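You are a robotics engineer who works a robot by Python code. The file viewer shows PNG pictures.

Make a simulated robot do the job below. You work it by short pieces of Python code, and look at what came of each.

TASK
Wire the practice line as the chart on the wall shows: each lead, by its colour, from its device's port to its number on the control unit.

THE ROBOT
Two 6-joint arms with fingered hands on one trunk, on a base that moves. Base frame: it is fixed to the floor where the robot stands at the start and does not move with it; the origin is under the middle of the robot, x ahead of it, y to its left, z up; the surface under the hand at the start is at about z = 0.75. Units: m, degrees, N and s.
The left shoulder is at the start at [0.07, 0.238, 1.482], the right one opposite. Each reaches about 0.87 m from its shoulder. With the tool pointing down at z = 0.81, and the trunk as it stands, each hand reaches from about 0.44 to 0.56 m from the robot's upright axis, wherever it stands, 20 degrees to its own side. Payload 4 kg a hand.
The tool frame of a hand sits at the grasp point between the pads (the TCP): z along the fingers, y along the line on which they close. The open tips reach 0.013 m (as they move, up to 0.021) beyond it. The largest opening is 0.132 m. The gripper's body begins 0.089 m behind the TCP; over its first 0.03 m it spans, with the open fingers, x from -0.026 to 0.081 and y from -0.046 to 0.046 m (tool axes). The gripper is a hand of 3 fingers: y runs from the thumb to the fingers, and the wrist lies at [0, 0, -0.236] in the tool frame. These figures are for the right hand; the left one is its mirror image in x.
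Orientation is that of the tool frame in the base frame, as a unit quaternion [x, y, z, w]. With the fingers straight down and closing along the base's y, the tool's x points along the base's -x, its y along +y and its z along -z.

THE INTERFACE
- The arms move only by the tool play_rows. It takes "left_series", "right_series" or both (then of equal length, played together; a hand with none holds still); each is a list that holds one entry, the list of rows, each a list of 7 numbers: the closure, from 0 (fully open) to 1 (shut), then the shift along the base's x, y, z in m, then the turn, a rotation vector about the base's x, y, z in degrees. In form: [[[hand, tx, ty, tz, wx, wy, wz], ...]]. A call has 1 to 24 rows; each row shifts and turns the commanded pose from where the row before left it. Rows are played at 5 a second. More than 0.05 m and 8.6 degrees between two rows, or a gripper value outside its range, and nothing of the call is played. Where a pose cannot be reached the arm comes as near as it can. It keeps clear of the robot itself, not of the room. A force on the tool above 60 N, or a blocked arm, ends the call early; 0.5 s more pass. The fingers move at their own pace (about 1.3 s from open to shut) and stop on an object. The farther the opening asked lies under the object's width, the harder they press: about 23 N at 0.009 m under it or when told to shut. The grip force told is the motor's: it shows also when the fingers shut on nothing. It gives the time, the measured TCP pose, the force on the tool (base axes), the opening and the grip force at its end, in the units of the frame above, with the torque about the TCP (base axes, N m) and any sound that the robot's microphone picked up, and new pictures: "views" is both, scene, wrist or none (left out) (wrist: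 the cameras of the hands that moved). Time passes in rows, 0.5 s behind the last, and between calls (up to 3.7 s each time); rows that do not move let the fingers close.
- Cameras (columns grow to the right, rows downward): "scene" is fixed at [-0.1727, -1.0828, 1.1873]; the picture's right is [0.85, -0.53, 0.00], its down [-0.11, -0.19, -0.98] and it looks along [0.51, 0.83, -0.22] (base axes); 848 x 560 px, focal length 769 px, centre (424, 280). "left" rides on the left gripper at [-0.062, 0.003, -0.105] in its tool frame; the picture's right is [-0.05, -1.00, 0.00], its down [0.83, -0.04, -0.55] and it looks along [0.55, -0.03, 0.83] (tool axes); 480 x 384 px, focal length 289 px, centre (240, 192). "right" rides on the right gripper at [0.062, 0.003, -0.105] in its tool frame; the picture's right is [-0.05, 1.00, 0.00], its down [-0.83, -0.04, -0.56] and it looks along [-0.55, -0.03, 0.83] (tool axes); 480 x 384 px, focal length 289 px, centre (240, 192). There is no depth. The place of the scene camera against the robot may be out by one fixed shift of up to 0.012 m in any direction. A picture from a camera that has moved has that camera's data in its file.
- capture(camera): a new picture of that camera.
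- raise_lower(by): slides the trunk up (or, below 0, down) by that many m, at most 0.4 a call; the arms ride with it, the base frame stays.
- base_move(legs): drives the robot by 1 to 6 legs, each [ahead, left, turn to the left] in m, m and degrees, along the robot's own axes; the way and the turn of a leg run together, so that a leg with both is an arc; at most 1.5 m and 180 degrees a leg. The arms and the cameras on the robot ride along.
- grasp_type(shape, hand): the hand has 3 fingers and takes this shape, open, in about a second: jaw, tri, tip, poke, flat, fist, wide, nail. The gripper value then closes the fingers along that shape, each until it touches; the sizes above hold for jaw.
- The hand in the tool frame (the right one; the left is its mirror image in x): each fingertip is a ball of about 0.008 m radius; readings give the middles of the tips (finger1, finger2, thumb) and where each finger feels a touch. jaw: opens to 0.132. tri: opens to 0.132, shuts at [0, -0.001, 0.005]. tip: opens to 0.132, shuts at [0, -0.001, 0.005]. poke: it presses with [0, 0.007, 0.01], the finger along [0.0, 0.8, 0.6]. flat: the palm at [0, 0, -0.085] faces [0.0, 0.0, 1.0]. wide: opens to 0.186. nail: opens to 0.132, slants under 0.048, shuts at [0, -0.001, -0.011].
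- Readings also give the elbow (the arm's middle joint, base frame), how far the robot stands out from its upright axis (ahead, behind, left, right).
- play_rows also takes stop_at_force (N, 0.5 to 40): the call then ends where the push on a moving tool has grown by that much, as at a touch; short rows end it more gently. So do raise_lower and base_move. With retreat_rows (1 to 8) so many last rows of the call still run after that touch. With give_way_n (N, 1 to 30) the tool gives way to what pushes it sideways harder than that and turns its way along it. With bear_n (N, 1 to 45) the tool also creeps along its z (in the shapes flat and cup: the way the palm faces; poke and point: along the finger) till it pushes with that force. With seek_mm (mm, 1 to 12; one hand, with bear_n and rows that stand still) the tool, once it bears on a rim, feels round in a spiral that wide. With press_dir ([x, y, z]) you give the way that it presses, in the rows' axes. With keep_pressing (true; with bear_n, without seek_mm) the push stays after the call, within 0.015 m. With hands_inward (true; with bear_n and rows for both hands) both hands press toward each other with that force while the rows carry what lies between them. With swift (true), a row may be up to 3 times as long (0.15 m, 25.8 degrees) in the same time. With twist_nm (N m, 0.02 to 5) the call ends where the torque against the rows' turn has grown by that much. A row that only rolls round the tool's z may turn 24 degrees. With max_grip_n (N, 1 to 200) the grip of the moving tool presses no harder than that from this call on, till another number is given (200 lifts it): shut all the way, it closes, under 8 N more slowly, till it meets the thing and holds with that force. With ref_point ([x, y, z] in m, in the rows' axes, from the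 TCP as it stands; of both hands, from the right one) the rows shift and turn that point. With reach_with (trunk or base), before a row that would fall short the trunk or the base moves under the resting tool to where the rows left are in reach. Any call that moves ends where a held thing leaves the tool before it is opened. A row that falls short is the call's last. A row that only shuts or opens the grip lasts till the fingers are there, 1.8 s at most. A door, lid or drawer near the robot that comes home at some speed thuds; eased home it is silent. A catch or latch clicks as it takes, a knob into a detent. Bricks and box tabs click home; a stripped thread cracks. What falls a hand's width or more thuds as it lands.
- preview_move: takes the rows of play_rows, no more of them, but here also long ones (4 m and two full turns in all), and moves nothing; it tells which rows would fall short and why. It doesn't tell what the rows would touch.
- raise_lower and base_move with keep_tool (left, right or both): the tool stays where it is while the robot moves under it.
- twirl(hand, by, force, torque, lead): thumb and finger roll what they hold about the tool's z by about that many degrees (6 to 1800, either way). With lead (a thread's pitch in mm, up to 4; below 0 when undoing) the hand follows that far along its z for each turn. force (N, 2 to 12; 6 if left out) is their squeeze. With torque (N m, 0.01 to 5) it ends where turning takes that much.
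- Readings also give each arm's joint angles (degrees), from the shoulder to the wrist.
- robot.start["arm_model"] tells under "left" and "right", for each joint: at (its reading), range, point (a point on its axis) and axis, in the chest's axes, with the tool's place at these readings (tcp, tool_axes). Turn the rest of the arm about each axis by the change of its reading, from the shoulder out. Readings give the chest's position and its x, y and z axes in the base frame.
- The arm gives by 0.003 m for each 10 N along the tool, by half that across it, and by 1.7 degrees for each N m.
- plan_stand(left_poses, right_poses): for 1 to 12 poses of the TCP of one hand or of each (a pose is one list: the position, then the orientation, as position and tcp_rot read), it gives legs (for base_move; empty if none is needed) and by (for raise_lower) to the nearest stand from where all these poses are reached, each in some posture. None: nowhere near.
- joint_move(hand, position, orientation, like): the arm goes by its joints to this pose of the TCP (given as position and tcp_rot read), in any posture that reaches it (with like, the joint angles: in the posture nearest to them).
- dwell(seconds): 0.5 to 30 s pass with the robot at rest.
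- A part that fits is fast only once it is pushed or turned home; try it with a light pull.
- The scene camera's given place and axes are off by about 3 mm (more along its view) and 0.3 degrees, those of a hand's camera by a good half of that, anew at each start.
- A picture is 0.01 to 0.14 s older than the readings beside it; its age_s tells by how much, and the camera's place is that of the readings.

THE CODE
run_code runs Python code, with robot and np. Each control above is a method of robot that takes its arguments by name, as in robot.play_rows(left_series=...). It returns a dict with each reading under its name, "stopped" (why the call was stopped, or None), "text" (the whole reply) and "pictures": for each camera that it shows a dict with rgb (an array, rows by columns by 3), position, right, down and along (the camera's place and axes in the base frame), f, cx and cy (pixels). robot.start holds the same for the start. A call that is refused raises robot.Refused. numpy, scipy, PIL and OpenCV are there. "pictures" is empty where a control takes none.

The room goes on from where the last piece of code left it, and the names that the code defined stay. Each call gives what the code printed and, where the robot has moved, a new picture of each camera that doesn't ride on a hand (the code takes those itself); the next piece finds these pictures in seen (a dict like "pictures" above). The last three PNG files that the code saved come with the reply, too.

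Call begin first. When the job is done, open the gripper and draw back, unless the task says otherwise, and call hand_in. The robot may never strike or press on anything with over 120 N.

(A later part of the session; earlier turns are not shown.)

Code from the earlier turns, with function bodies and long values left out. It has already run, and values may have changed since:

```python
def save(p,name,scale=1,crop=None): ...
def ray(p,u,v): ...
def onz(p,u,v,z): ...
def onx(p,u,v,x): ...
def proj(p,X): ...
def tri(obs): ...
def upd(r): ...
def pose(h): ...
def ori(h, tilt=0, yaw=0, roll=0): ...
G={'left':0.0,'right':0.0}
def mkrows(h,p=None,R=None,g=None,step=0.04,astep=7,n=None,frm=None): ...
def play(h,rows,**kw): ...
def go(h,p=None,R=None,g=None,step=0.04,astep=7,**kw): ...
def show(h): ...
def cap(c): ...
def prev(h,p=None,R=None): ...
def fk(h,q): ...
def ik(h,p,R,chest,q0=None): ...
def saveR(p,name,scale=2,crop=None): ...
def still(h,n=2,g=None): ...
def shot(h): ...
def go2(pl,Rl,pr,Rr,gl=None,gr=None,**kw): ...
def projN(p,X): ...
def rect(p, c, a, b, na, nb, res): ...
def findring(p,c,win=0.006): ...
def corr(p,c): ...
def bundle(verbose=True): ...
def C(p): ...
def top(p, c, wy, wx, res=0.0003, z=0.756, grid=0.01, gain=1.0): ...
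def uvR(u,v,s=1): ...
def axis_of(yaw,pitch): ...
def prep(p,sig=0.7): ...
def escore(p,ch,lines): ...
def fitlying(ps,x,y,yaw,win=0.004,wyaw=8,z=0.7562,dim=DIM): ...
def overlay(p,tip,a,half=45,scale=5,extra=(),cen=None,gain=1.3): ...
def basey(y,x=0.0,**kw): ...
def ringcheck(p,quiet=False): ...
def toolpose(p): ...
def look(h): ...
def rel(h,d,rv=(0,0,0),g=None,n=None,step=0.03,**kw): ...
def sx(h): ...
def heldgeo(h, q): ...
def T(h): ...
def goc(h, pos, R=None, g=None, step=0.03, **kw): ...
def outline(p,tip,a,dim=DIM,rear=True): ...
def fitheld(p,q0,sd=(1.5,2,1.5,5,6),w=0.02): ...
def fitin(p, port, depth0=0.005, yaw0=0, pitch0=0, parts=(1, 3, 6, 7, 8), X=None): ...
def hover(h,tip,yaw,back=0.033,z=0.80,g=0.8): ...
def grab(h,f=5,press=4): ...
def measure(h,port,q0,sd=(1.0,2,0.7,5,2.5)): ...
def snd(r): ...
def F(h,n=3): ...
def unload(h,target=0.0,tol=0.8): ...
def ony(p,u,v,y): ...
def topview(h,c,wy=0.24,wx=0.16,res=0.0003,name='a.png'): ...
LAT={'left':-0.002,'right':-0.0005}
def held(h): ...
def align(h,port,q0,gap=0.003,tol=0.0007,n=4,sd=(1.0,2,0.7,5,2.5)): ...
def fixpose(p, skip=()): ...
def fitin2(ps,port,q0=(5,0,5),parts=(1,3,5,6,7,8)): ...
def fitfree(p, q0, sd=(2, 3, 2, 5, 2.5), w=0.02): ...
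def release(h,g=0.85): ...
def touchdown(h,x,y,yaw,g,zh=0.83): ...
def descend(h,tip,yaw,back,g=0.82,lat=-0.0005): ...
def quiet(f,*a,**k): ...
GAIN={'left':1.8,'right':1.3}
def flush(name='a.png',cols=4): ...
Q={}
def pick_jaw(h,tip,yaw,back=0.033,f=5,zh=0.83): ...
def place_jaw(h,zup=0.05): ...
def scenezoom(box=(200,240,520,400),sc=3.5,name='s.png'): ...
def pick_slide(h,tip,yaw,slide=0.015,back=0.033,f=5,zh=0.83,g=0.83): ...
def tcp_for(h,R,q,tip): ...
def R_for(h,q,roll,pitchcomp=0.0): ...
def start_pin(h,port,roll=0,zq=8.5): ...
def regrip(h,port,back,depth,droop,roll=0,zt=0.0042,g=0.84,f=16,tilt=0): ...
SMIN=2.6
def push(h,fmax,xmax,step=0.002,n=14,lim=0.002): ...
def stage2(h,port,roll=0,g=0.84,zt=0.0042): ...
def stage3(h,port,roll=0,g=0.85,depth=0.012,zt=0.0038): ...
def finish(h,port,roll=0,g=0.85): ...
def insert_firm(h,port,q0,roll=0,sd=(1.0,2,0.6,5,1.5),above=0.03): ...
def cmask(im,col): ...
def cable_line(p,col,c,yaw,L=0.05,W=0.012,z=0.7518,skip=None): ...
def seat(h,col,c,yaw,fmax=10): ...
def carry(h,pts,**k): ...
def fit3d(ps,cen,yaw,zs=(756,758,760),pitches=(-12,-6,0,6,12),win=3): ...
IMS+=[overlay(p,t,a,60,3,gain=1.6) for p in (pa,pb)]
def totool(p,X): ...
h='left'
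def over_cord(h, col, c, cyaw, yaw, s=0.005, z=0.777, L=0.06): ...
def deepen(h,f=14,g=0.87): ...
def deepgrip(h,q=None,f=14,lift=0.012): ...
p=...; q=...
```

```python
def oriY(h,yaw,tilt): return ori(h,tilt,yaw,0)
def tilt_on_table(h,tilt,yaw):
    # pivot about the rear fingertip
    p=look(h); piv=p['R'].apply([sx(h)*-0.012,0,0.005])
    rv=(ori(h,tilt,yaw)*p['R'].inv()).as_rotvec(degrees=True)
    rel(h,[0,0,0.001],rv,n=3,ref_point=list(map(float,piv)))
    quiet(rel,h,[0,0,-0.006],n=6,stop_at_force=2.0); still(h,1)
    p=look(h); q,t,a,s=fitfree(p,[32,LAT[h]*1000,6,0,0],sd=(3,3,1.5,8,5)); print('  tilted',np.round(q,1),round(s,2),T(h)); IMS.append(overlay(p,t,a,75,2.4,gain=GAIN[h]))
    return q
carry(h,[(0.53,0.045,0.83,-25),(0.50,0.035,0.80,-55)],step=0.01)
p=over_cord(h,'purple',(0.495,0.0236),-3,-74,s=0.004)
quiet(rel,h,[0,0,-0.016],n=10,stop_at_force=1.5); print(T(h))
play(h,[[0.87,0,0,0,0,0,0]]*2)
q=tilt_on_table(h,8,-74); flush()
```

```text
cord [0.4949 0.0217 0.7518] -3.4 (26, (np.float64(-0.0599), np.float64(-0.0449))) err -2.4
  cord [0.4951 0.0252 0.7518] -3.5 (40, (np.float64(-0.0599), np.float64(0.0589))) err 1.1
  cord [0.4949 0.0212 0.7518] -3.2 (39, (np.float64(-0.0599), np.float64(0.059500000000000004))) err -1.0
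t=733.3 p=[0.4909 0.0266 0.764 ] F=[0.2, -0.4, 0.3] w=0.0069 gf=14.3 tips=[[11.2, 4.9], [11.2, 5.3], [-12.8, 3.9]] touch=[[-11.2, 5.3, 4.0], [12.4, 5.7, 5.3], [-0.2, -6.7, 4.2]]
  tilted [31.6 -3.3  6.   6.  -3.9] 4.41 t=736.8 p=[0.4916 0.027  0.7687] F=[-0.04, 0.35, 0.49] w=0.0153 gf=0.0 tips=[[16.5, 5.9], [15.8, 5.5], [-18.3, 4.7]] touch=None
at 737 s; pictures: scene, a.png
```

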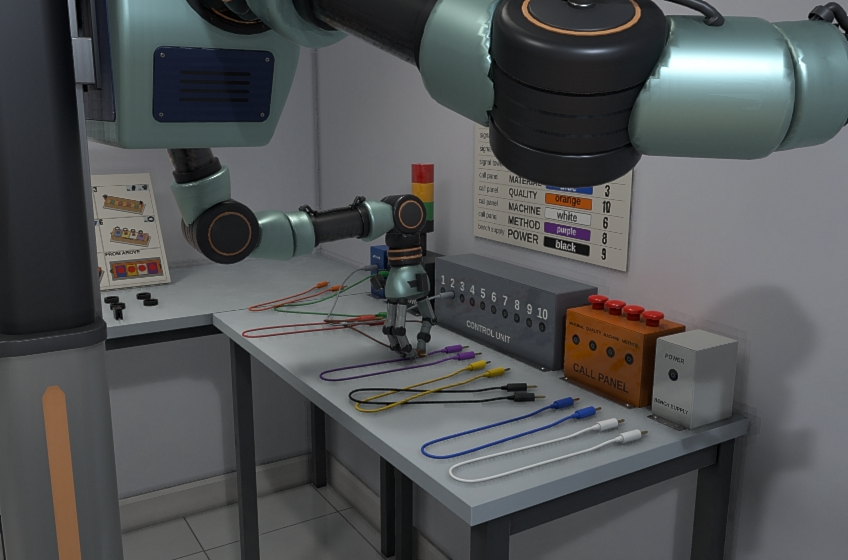

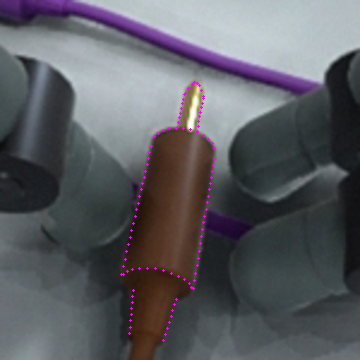

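```python
for i in range(5):
    r=play(h,[[G[h],0,0,-0.001,0,0,0]]+[[G[h],0,0,0,0,0,0]]*2); p=look(h); print(T(h),p['tcp'])
    if r[h+'_mean force'][2]>2: break
saveR(p,'b.png',3,(120,80,360,320))
```

```text
t=737.7 p=[0.4921 0.0274 0.7685] F=[-0.71, -0.38, 1.74] w=0.0154 gf=0.1 tips=[[16.5, 5.9], [15.8, 5.5], [-18.3, 4.7]] touch=[[-0.0157, 0.0166, 0.0148], None, None] [0.4916 0.0273 0.7656]
t=738.4 p=[0.492  0.0276 0.7682] F=[-0.61, -0.69, 3.74] w=0.0154 gf=0.0 tips=[[16.2, 5.9], [15.8, 5.5], [-18.3, 4.7]] touch=[[-0.0161, 0.0153, 0.0141], None, None] [0.4915 0.0275 0.7653]
at 738 s; pictures: scene, b.png
```

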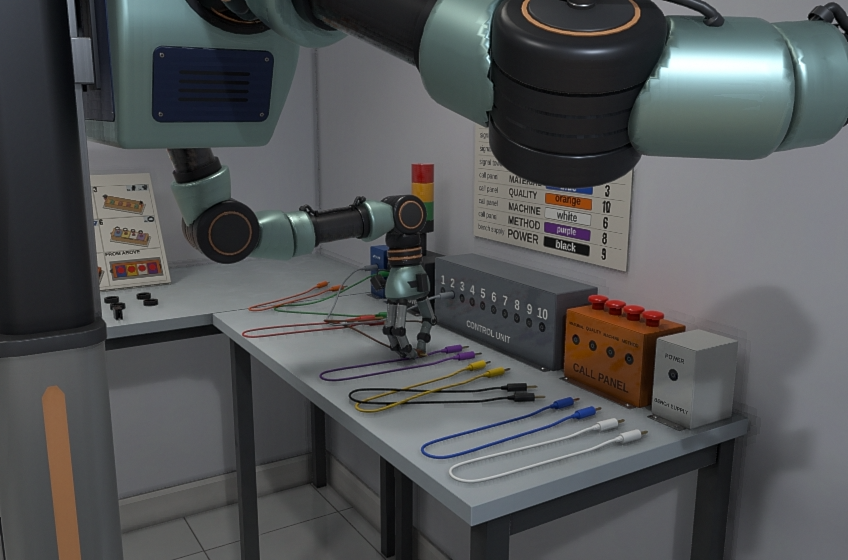

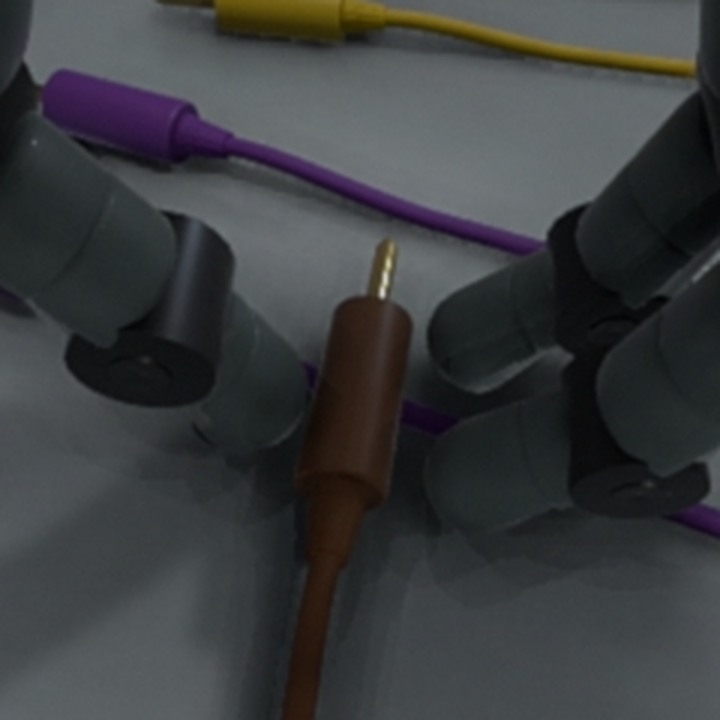

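```python
rel(h,[0,0,0.0007],n=1)
q=deepgrip(h,[32,-2,6,0,0])
if held(h) and q[2]<7:
    carry(h,[(0.50,0.035,0.80,-55),(0.53,0.045,0.83,-25),(0.57,0.046,0.85,0)],step=0.01)
    still(h,1); p=look(h); q,t,a,s=fitheld(p,Q[h]); print(np.round(q,1),s,T(h)); IMS.append(overlay(p,t,a,75,2.4,gain=GAIN[h])); Q[h]=q
flush()
```

```text
t=740.3 p=[0.4919 0.0285 0.7674] F=[-0.63, -0.23, 1.76] w=0.0082 gf=13.9 tips=[[12.0, 5.4], [11.7, 4.4], [-11.4, 3.0]] touch=[[-11.8, 7.4, 4.7], [10.7, 5.9, 4.1], [0.3, -5.5, 4.1]]
  deep True [31.8 -1.5  5.1 -0.6 -1.2] 4.7 t=741.8 p=[0.4922 0.0282 0.7782] F=[0.32, 0.28, 0.2] w=0.0079 gf=13.8 tips=[[12.0, 5.4], [11.7, 4.4], [-10.7, 4.0]] touch=[[-12.2, 6.1, 4.4], [11.1, 6.5, 3.9], [-0.1, -6.3, 3.9]]
[32.2 -2.4  5.1 -1.3 -2.8] 4.487724191044962 t=746.1 p=[0.5703 0.0457 0.8499] F=[0.15, 0.34, -0.4] w=0.0061 gf=13.5 tips=[[10.7, 4.8], [10.0, 5.0], [-12.4, 4.2]] touch=[[-11.5, 5.3, 5.3], [11.1, 5.7, 4.9], [-0.3, -7.3, 4.5]]
at 746 s; pictures: scene, a.png
```

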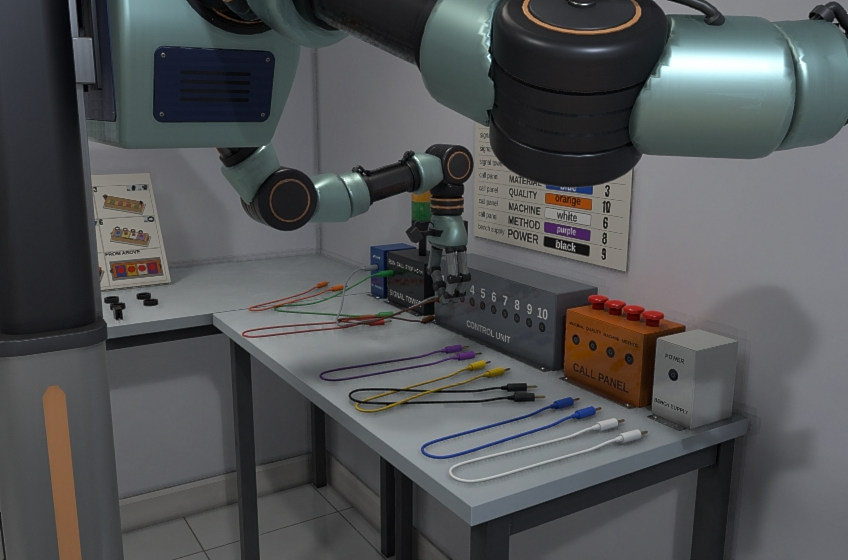

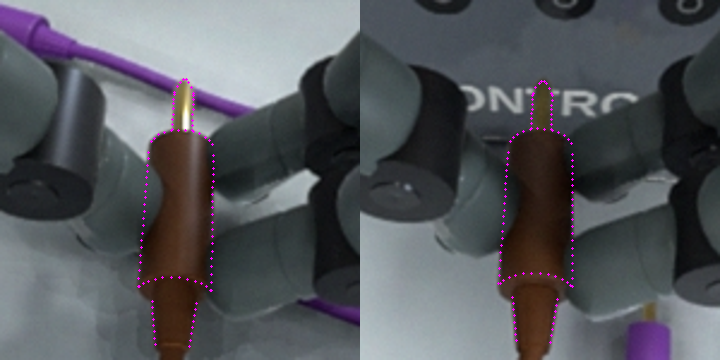

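```python
q0=Q[h].copy(); q0[4]=-1.5
sn,dep=insert_firm(h,'5',q0); flush()
```

```text
align [32.2 -2.   5.  -2.1 -1.4] d [ 9.5 -0.7  1.3] ax [0.6 0.2] 4.49 0.95
  align [32.2 -2.   5.  -1.9 -1. ] d [2.6 0.4 1.2] ax [0.5 0.6] 4.32 0.89
  align [32.2 -2.   5.  -1.9 -1.3] d [ 3.2 -0.3 -0.3] ax [0.5 0.3] 4.33 0.82
   push [-2.72  0.39 -0.03] 0.618 14.4 
   push [-0.57 -0.05 -1.65] 0.6224 13.9 
   push [-2.4   0.08 -1.16] 0.6246 14.1 
   push [-4.46 -0.21  0.34] 0.6247 14.3 
   push [-2.87 -0.24  0.  ] 0.6269 13.7 
   push [-3.48  0.45 -0.61] 0.6287 14.1 
  depth 12.8
at 763 s; pictures: scene, a.png
```

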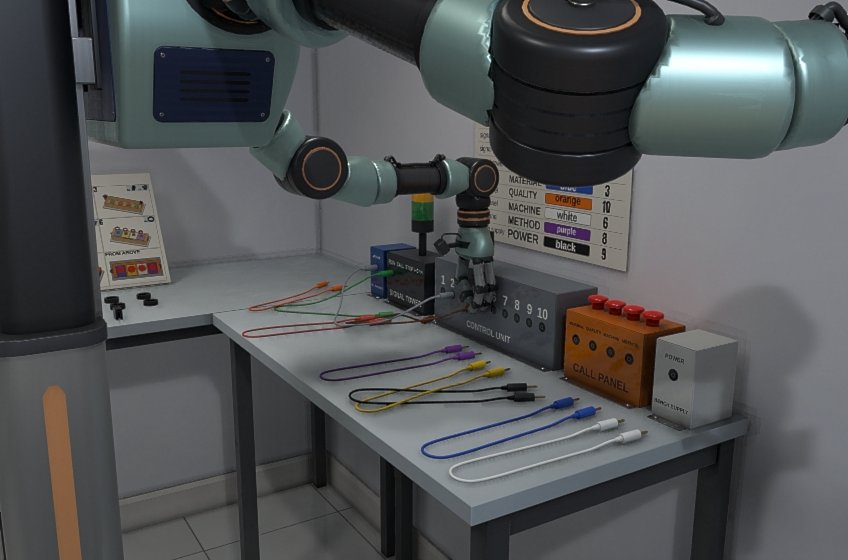

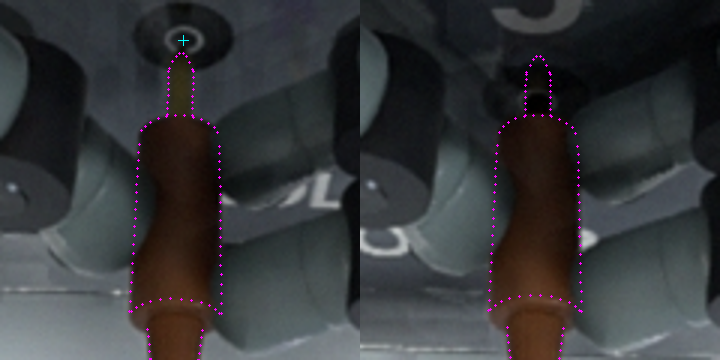

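```python
unload(h,0,1.0)
sn=stage3(h,'5',depth=0.0125)
if sn: finish(h,'5')
flush()
```

```text
regrip [38.4 -2.3  3.1  0.8  0.4] 4.55 tcp [0.6233 0.0436 0.822 ] e [-1.4 -0.3 -1.5]
  regrip [39.3 -1.4  3.4  0.9  1.6] 4.51 tcp [0.6218 0.0443 0.8229] e [-0.9  0.6 -0.5]
   t=775.7 p=[0.6209 0.0449 0.8246] F=[-0.38, -0.3, 0.25] w=0.0087 gf=20.1 tips=[[10.6, 4.7], [11.2, 5.1], [-11.3, 2.9]] touch=[[-8.5, 6.6, 3.5], [11.6, 6.4, 5.1], [-0.6, -5.7, 2.9]]
   push [-3.35 -0.74 -0.08] 0.6225 20.2 
   push [-6.13 -0.08  0.03] 0.6224 20.1 
   push [-7.69  0.17  0.05] 0.6228 20.2 
   push [-9.95  0.28  0.67] 0.6242 20.0 
   push [-12.21  -0.3    0.7 ] 0.6246 20.4 
   push [-9.5   0.03  0.18] 0.6278 20.0 ['heard: snap']
  SNAP, seated [-15.47   0.42   1.86] [0.6297 0.0436 0.8231]
  final depth/yaw/pitch [20.8  0.2  8.5] 4.65
at 792 s; pictures: scene, a.png
```

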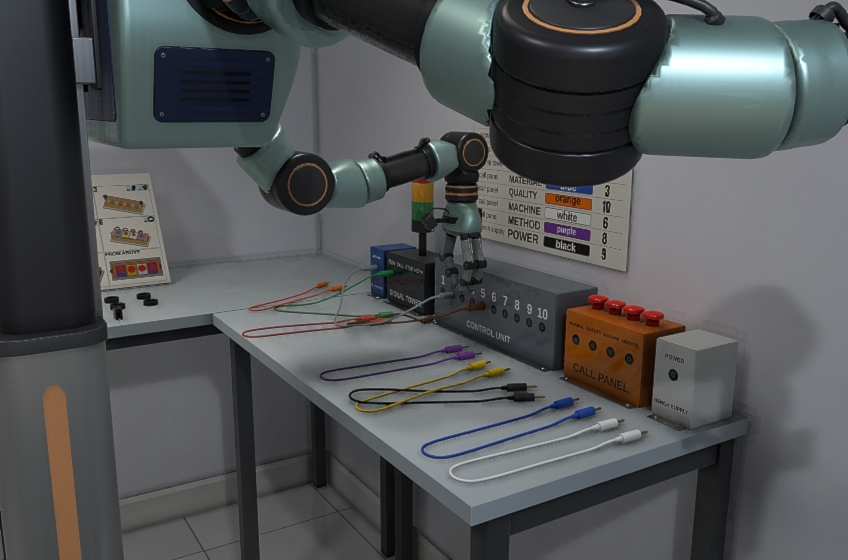

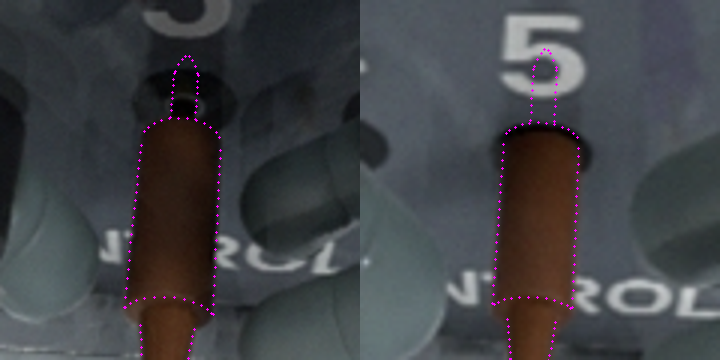

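```python
goc(h,[0.55,0.06,0.875],ori(h,0,0),g=0.5)
basey(-0.11)
goc(h,[0.55,0.25,0.875],ori(h,0,0),g=0.3); still(h,1)
p1=topview(h,(0.56,0.25),0.30,0.20,0.0003); saveR(p1,'b.png',2)
goc(h,[0.44,0.25,0.875],ori(h,0,0)); still(h,1)
p2=look(h); saveR(p2,'c.png',2)
```

```text
base [-0.003, -0.1128, -0.2] None
at 799 s; pictures: scene, a.png, b.png, c.png
```

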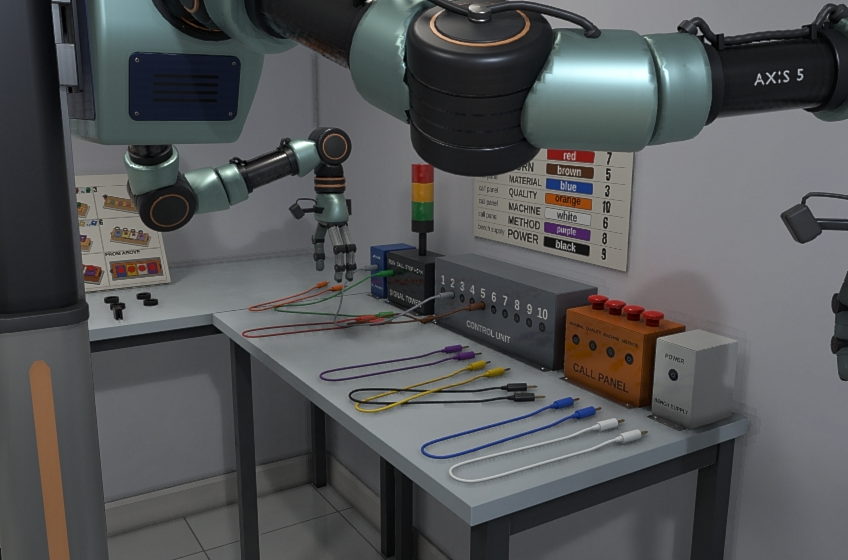

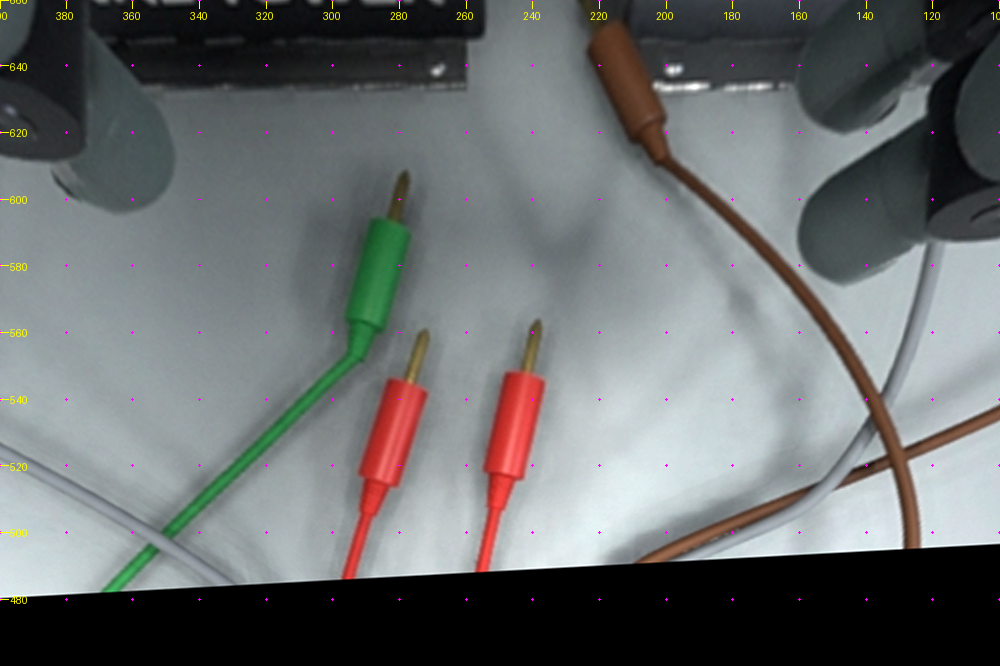

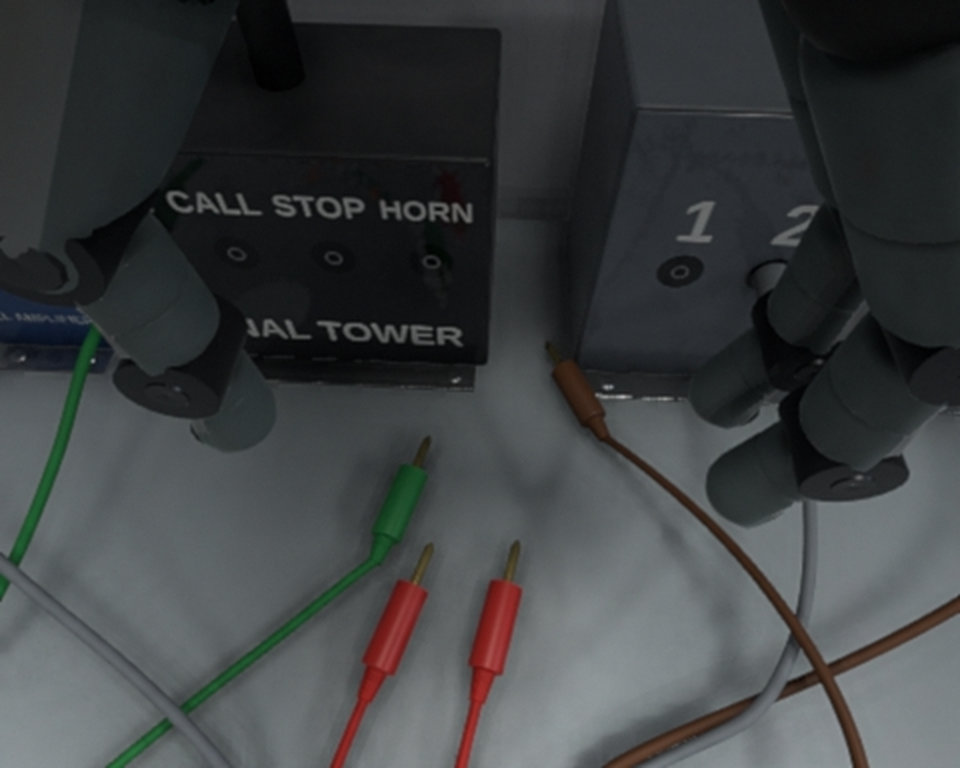

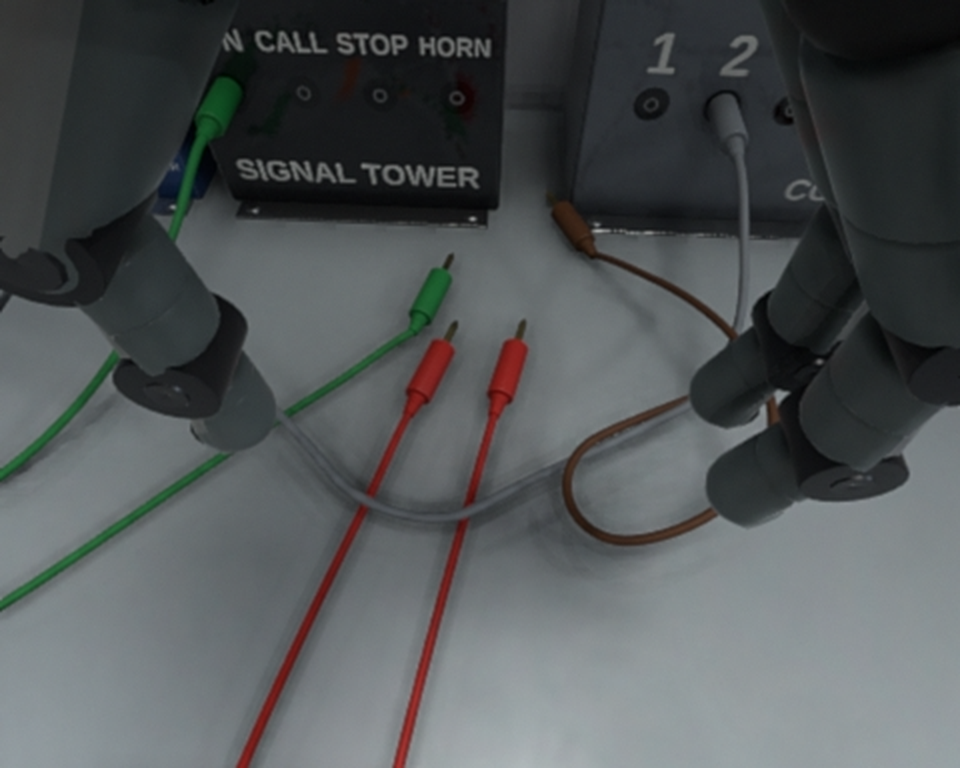

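```python
tG,yG,s=fitlying([p1,p2],0.609,0.279,-12); print(tG,yG,s)
tA,yA,s=fitlying([p1,p2],0.562,0.273,-17); print(tA,yA,s)
tB,yB,s=fitlying([p1,p2],0.564,0.239,-8); print(tB,yB,s)
goc(h,[0.57,0.28,0.875],ori(h,0,yG),g=0.78)
pick_slide(h,tG,yG,slide=0.014,g=0.84,zh=0.82)
if held(h):
    carry(h,[(0.585,0.29,0.79,-20)],step=0.006); still(h,1)
    p=topview(h,(0.55,0.27),0.16,0.14,0.0002,'b.png')
flush()
```

```text
[0.6088 0.2784 0.7562] -15.195968650238994 5.012337684631348
[0.5614 0.2725 0.7562] -17.362436148901523 5.945490837097168
[0.564  0.2387 0.7562] -12.637856082076079 6.201631546020508
hover fit [0.6097 0.2773 0.7562] -15.3 5.14
fit [0.6092 0.2771 0.7562] -15.2 4.82 corr [0.5 2.2]
after slide [ 2.2 -0.2  0. ] -0.1
held True [32.2 -2.4  8.5 -0.2  1.3] 4.73 t=815.7 p=[0.5774 0.2835 0.7721] F=[0.42, 0.57, -0.22] w=0.0082 gf=5.0 tips=[[12.3, 4.9], [11.9, 5.4], [-13.4, 3.7]] touch=[[-12.2, 5.8, 7.4], [12.0, 5.5, 6.7], [-0.1, -6.3, 5.1]]
at 817 s; pictures: scene, b.png, a.png
```

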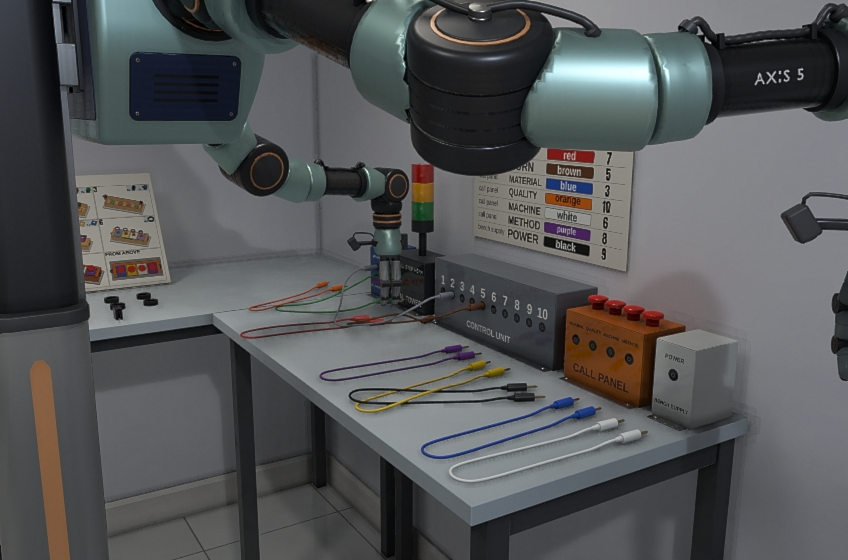

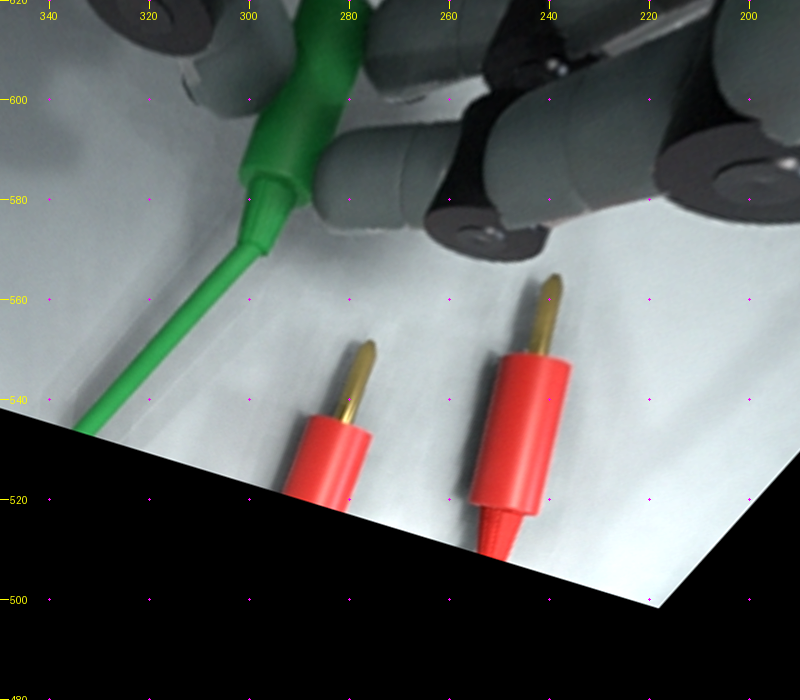

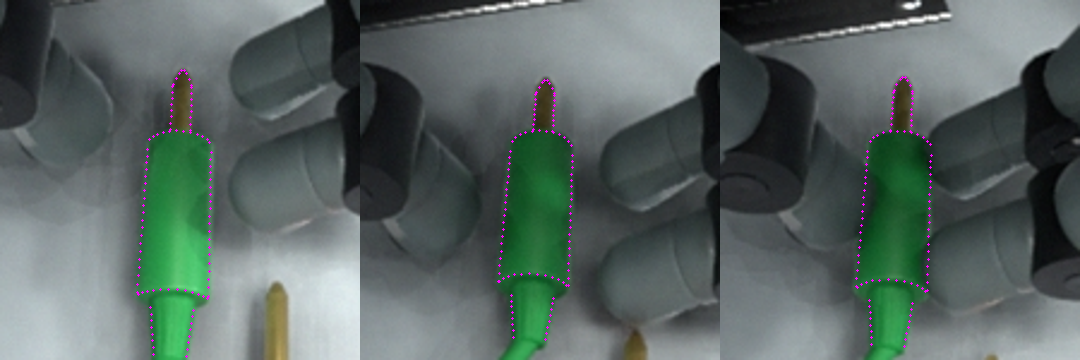

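```python
def over_plug(h,ts,ys,yaw,z=0.7815):
    cs=np.array(ts)-axis_of(ys,0)*0.033
    for i in range(4):
        p=look(h); q,t,a,s=fitheld(p,Q[h],sd=(1.5,2,0.5,5,2)); Q[h]=q
        R=ori(h,0,yaw); t0,a0=heldgeo(h,q); P=cs-R.apply(t0-a0*0.033); P[2]=z
        e=P-p['tcp']; print('  over',np.round(q,1),np.round(e*1000,1))
        if i and np.hypot(e[0],e[1])<0.0009: break
        goc(h,P,R,step=0.006); still(h,1)
        if not held(h): raise RuntimeError('plug lost')
    IMS.append(overlay(p,t,a,75,2.4,gain=GAIN[h]))
def press_in(h,zt=0.7738,fg=3,fmax=12):
    play(h,[[1,0,0,0,0,0,0]]*2,max_grip_n=fg)
    rel(h,[0,0,0.7785-look(h)['tcp'][2]],n=1)
    for i in range(12):
        r=play(h,[[1,0,0,-0.0012,0,0,0]]+[[1,0,0,0,0,0,0]]*2); p=look(h); f=r[h+'_mean force']; tc=r.get(h+'_touch')
        print('   press',np.round(p['tcp'],4),f,r[h+'_gripper_force'],[None if x is None else round(x[2]*1000,1) for x in tc] if tc else None)
        if p['tcp'][2]<zt+0.0004 or f[2]>fmax or not held(h): break
    q,t,a,s=fitheld(p,[Q[h][0],Q[h][1],5.5,Q[h][3],0],sd=(1.5,2,2,5,3)); IMS.append(overlay(p,t,a,75,2.4,gain=GAIN[h])); print('  ',np.round(q,1),round(s,2))
    return q,f
carry(h,[(0.562,0.29,0.795,-25)],step=0.006); still(h,1)
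p=look(h); tA,yA,s=fitlying([p],0.552,0.2755,-17); print(tA,yA,s); IMS.append(overlay(p,tA,axis_of(yA,0),75,2.4,gain=GAIN[h]))
if s>3.5:
    over_plug(h,tA,yA,yA-11)
    q,f=press_in(h)
flush()
```

```text
[0.5517 0.2731 0.7562] -19.823344315523883 5.900808334350586
  over [32.1 -2.4  8.5 -0.2  1. ] [-41.2  -4.7 -13.1]
  over [32.  -2.3  8.4 -0.3  1.6] [-0.6 -2.4 -0.7]
  over [32.  -2.4  8.4 -0.2  1.6] [0.  1.2 0.1]
  over [29.8 -2.3  8.8 -0.1 -0.7] [ 2.5 -0.2 -0.9]
   press [0.523  0.2829 0.7804] [-1.35, -0.13, 10.69] 2.7 [8.5, 8.8, 7.9]
   press [0.5229 0.2828 0.7802] [-2.07, -0.11, 13.57] 3.3 [8.7, 7.5, 7.3]
   [29.9 -2.7  8.2 -0.3 -1. ] 4.61
at 829 s; pictures: scene, a.png
```

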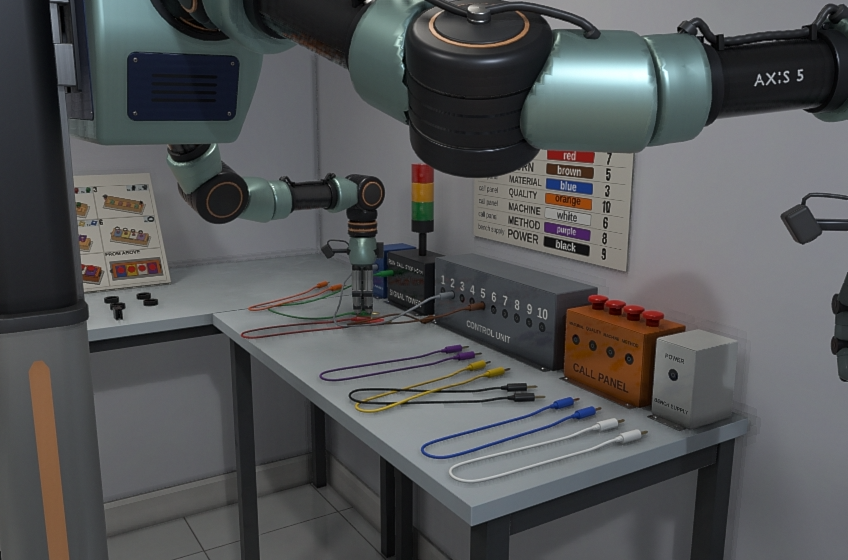

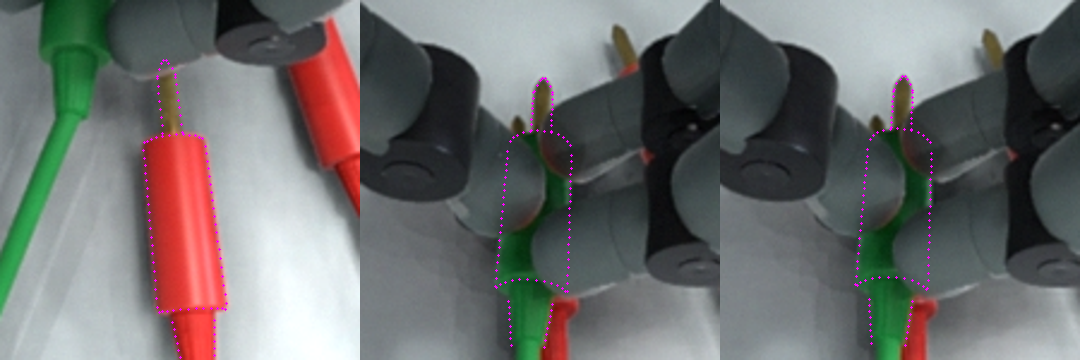

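```python
print(T(h))
rel(h,[0,0,0.006],n=3); still(h,1); print(T(h)); p=look(h); saveR(p,'b.png',3,(120,80,360,320))
rel(h,[0,0,0.03],n=3); play(h,[[0.6,0,0,0,0,0,0]]*3); p=topview(h,(0.52,0.28),0.14,0.12,0.0002,'a.png'); scenezoom((320,290,420,345),8)
```

```text
t=829.1 p=[0.5227 0.2828 0.7812] F=[-2.07, -0.11, 13.57] w=0.0038 gf=3.3 tips=[[6.9, 5.4], [6.7, 4.6], [-9.9, 3.1]] touch=[[-11.4, 2.6, 8.7], [11.3, 2.3, 7.5], [0.1, -3.7, 7.3]]
t=830.4 p=[0.5226 0.2826 0.7823] F=[0.09, 0.43, 3.61] w=0.0042 gf=3.7 tips=[[8.1, 3.7], [6.7, 4.6], [-9.9, 3.1]] touch=[[-12.8, 2.1, 8.7], [11.2, 2.5, 8.9], [-0.2, -4.2, 8.3]]
STOPPED stopped in row 3 (left hand): the held thing left the tool; the commanded pose is now the measured one
at 833 s; pictures: scene, b.png, a.png, s.png
```

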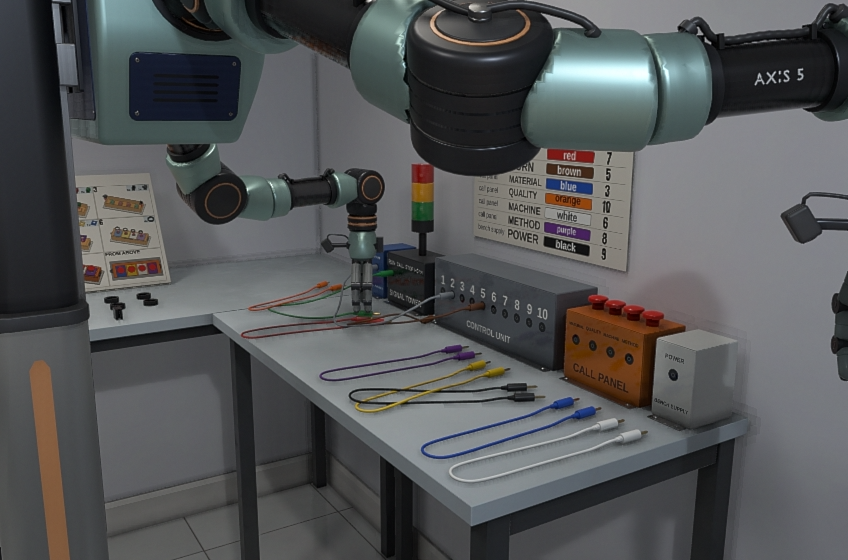

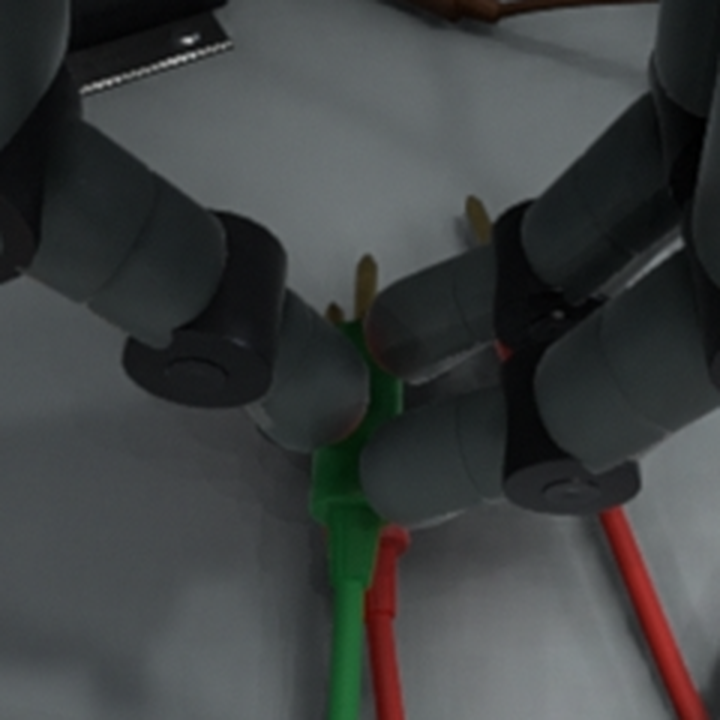

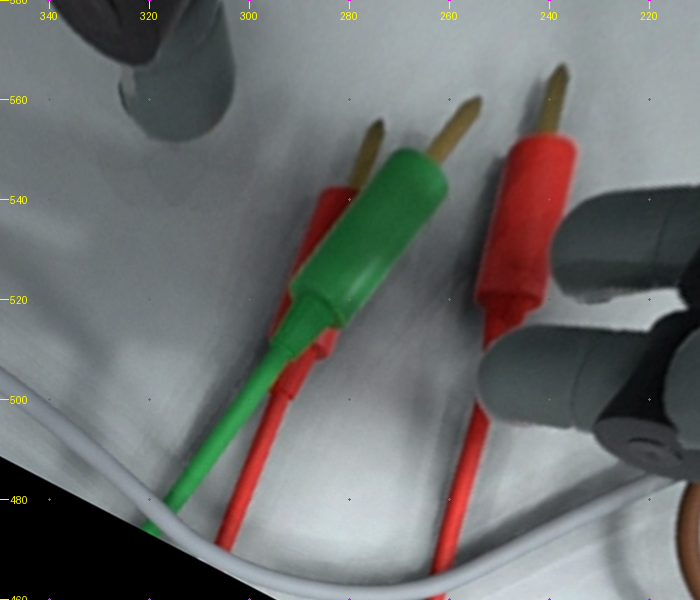

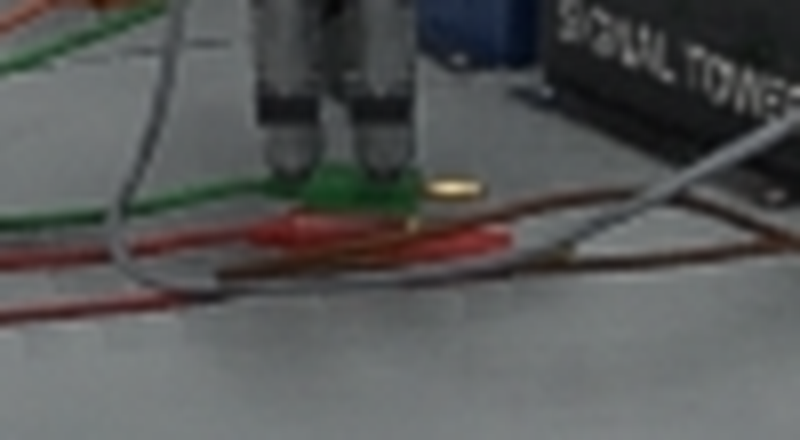

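```python
pa=look(h); print(pa['tcp'])
goc(h,[0.50,0.30,0.815],ori(h,0,-33),g=0.55); still(h,1); pb=look(h)
goc(h,[0.545,0.27,0.815],ori(h,0,-33),g=0.55); still(h,1); pc_=look(h)
x,t,a,s=fit3d([pa,pb,pc_],(0.526,0.279),-37,zs=(764,766,768,770),pitches=(-6,0,6),win=3); print(np.round(x,1),s)
for p in (pa,pb,pc_): IMS.append(overlay(p,t,a,75,2.4,gain=GAIN[h]))
flush()
```

```text
[0.5235 0.282  0.7929]
[525.1 280.6 770.1 -38.1  -0.5] 5.38029146194458
at 835 s; pictures: scene, a.png
```

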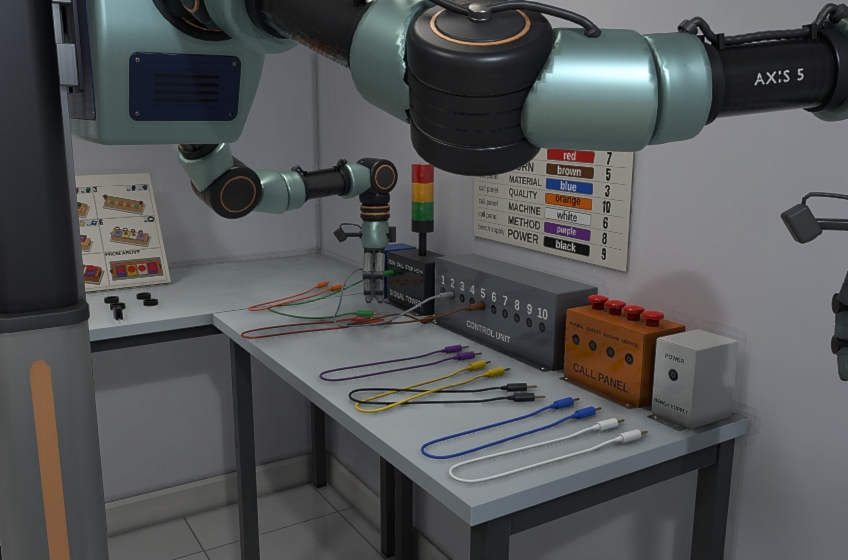

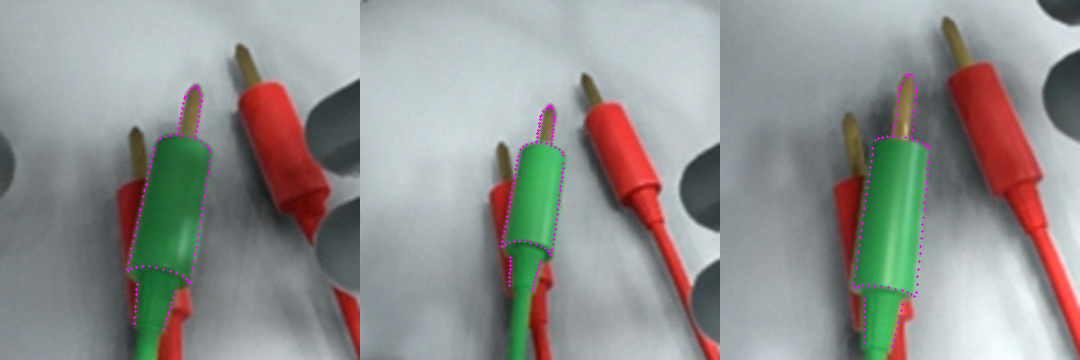

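```python
def grip_at(h,cen,yaw,pitch=0,g=0.83,zt=0.005,f=14,back=0.033,close=True):
    R=ori(h,pitch,yaw); P=np.array(cen)-R.apply([sx(h)*(back-0.033),LAT[h],zt])
    goc(h,P+[0,0,0.022],R,g=g); still(h,1)
    r=goc(h,P,R,step=0.005,stop_at_force=2.0); still(h,1)
    if r['stopped']: print('touch',T(h))
    for i in range(4):
        p=look(h); z=(np.array(cen)-p['tcp'])@p['R'].apply([0,0,1])
        q,t,a,s=fitfree(p,[back*1000,LAT[h]*1000,z*1000,0,0],sd=(3,3,0.7,6,3))
        e=np.array([sx(h)*(q[0]/1000-back),q[1]/1000-LAT[h],z-zt]); print('  grip_at',np.round(q,1),round(s,2),np.round(e*1000,1))
        if abs(e[0])<0.0015 and abs(e[1])<0.001 and abs(e[2])<0.0008 or i==3 or s<SMIN: break
        rel(h,p['R'].apply(e),n=1); still(h,1)
    IMS.append(overlay(p,t,a,75,2.4,gain=GAIN[h]))
    if s<SMIN: raise RuntimeError('plug not seen')
    return deepgrip(h,q,f=f) if close else q
q=grip_at(h,(0.5251,0.2806,0.769),-38); flush()
```

```text
grip_at [33.7 -2.2  4.5  0.1 -0.4] 5.39 [ 0.7 -0.2 -0.4]
   t=840.1 p=[0.5224 0.2795 0.7748] F=[-0.05, -0.14, 0.18] w=0.0093 gf=14.2 tips=[[11.2, 4.6], [10.5, 5.0], [-13.6, 2.4]] touch=[[-11.7, 5.4, 4.7], [11.4, 4.7, 5.3], [0.5, -7.9, 3.8]]
  deep True [34.4 -2.7  4.6 -0.   0.9] 5.41 t=841.4 p=[0.5226 0.2794 0.7861] F=[-0.06, 0.08, -0.57] w=0.0094 gf=14.2 tips=[[11.2, 4.6], [10.5, 5.0], [-13.6, 2.4]] touch=[[-12.4, 4.6, 4.9], [11.4, 5.0, 4.1], [-0.4, -7.2, 4.3]]
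at 841 s; pictures: scene, a.png
```

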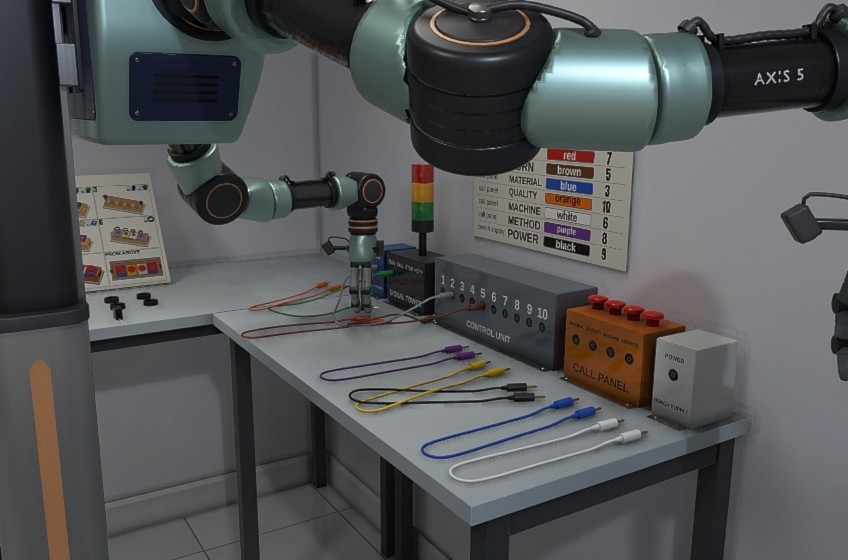

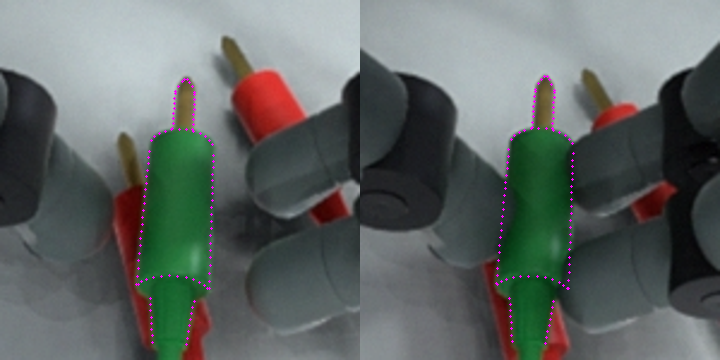

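```python
carry(h,[(0.515,0.27,0.82,-40),(0.50,0.20,0.85,-45),(0.50,0.13,0.86,-35),(0.56,0.085,0.86,-10)],shots=True,box=(230,240,550,400))
still(h,1); p=look(h); q,t,a,s=fitheld(p,Q[h]); print(np.round(q,1),s,T(h)); saveR(p,'b.png',2)
```

```text
[34.6 -2.7  4.6  0.4  1. ] 4.721354562119845 t=850.2 p=[0.5585 0.0855 0.8615] F=[0.19, 0.22, -0.27] w=0.0094 gf=14.0 tips=[[9.7, 4.8], [10.3, 4.8], [-13.6, 2.4]] touch=[[-10.6, 5.3, 5.6], [11.8, 4.7, 4.6], [0.0, -7.1, 4.3]]
at 850 s; pictures: scene, s.png, b.png
```

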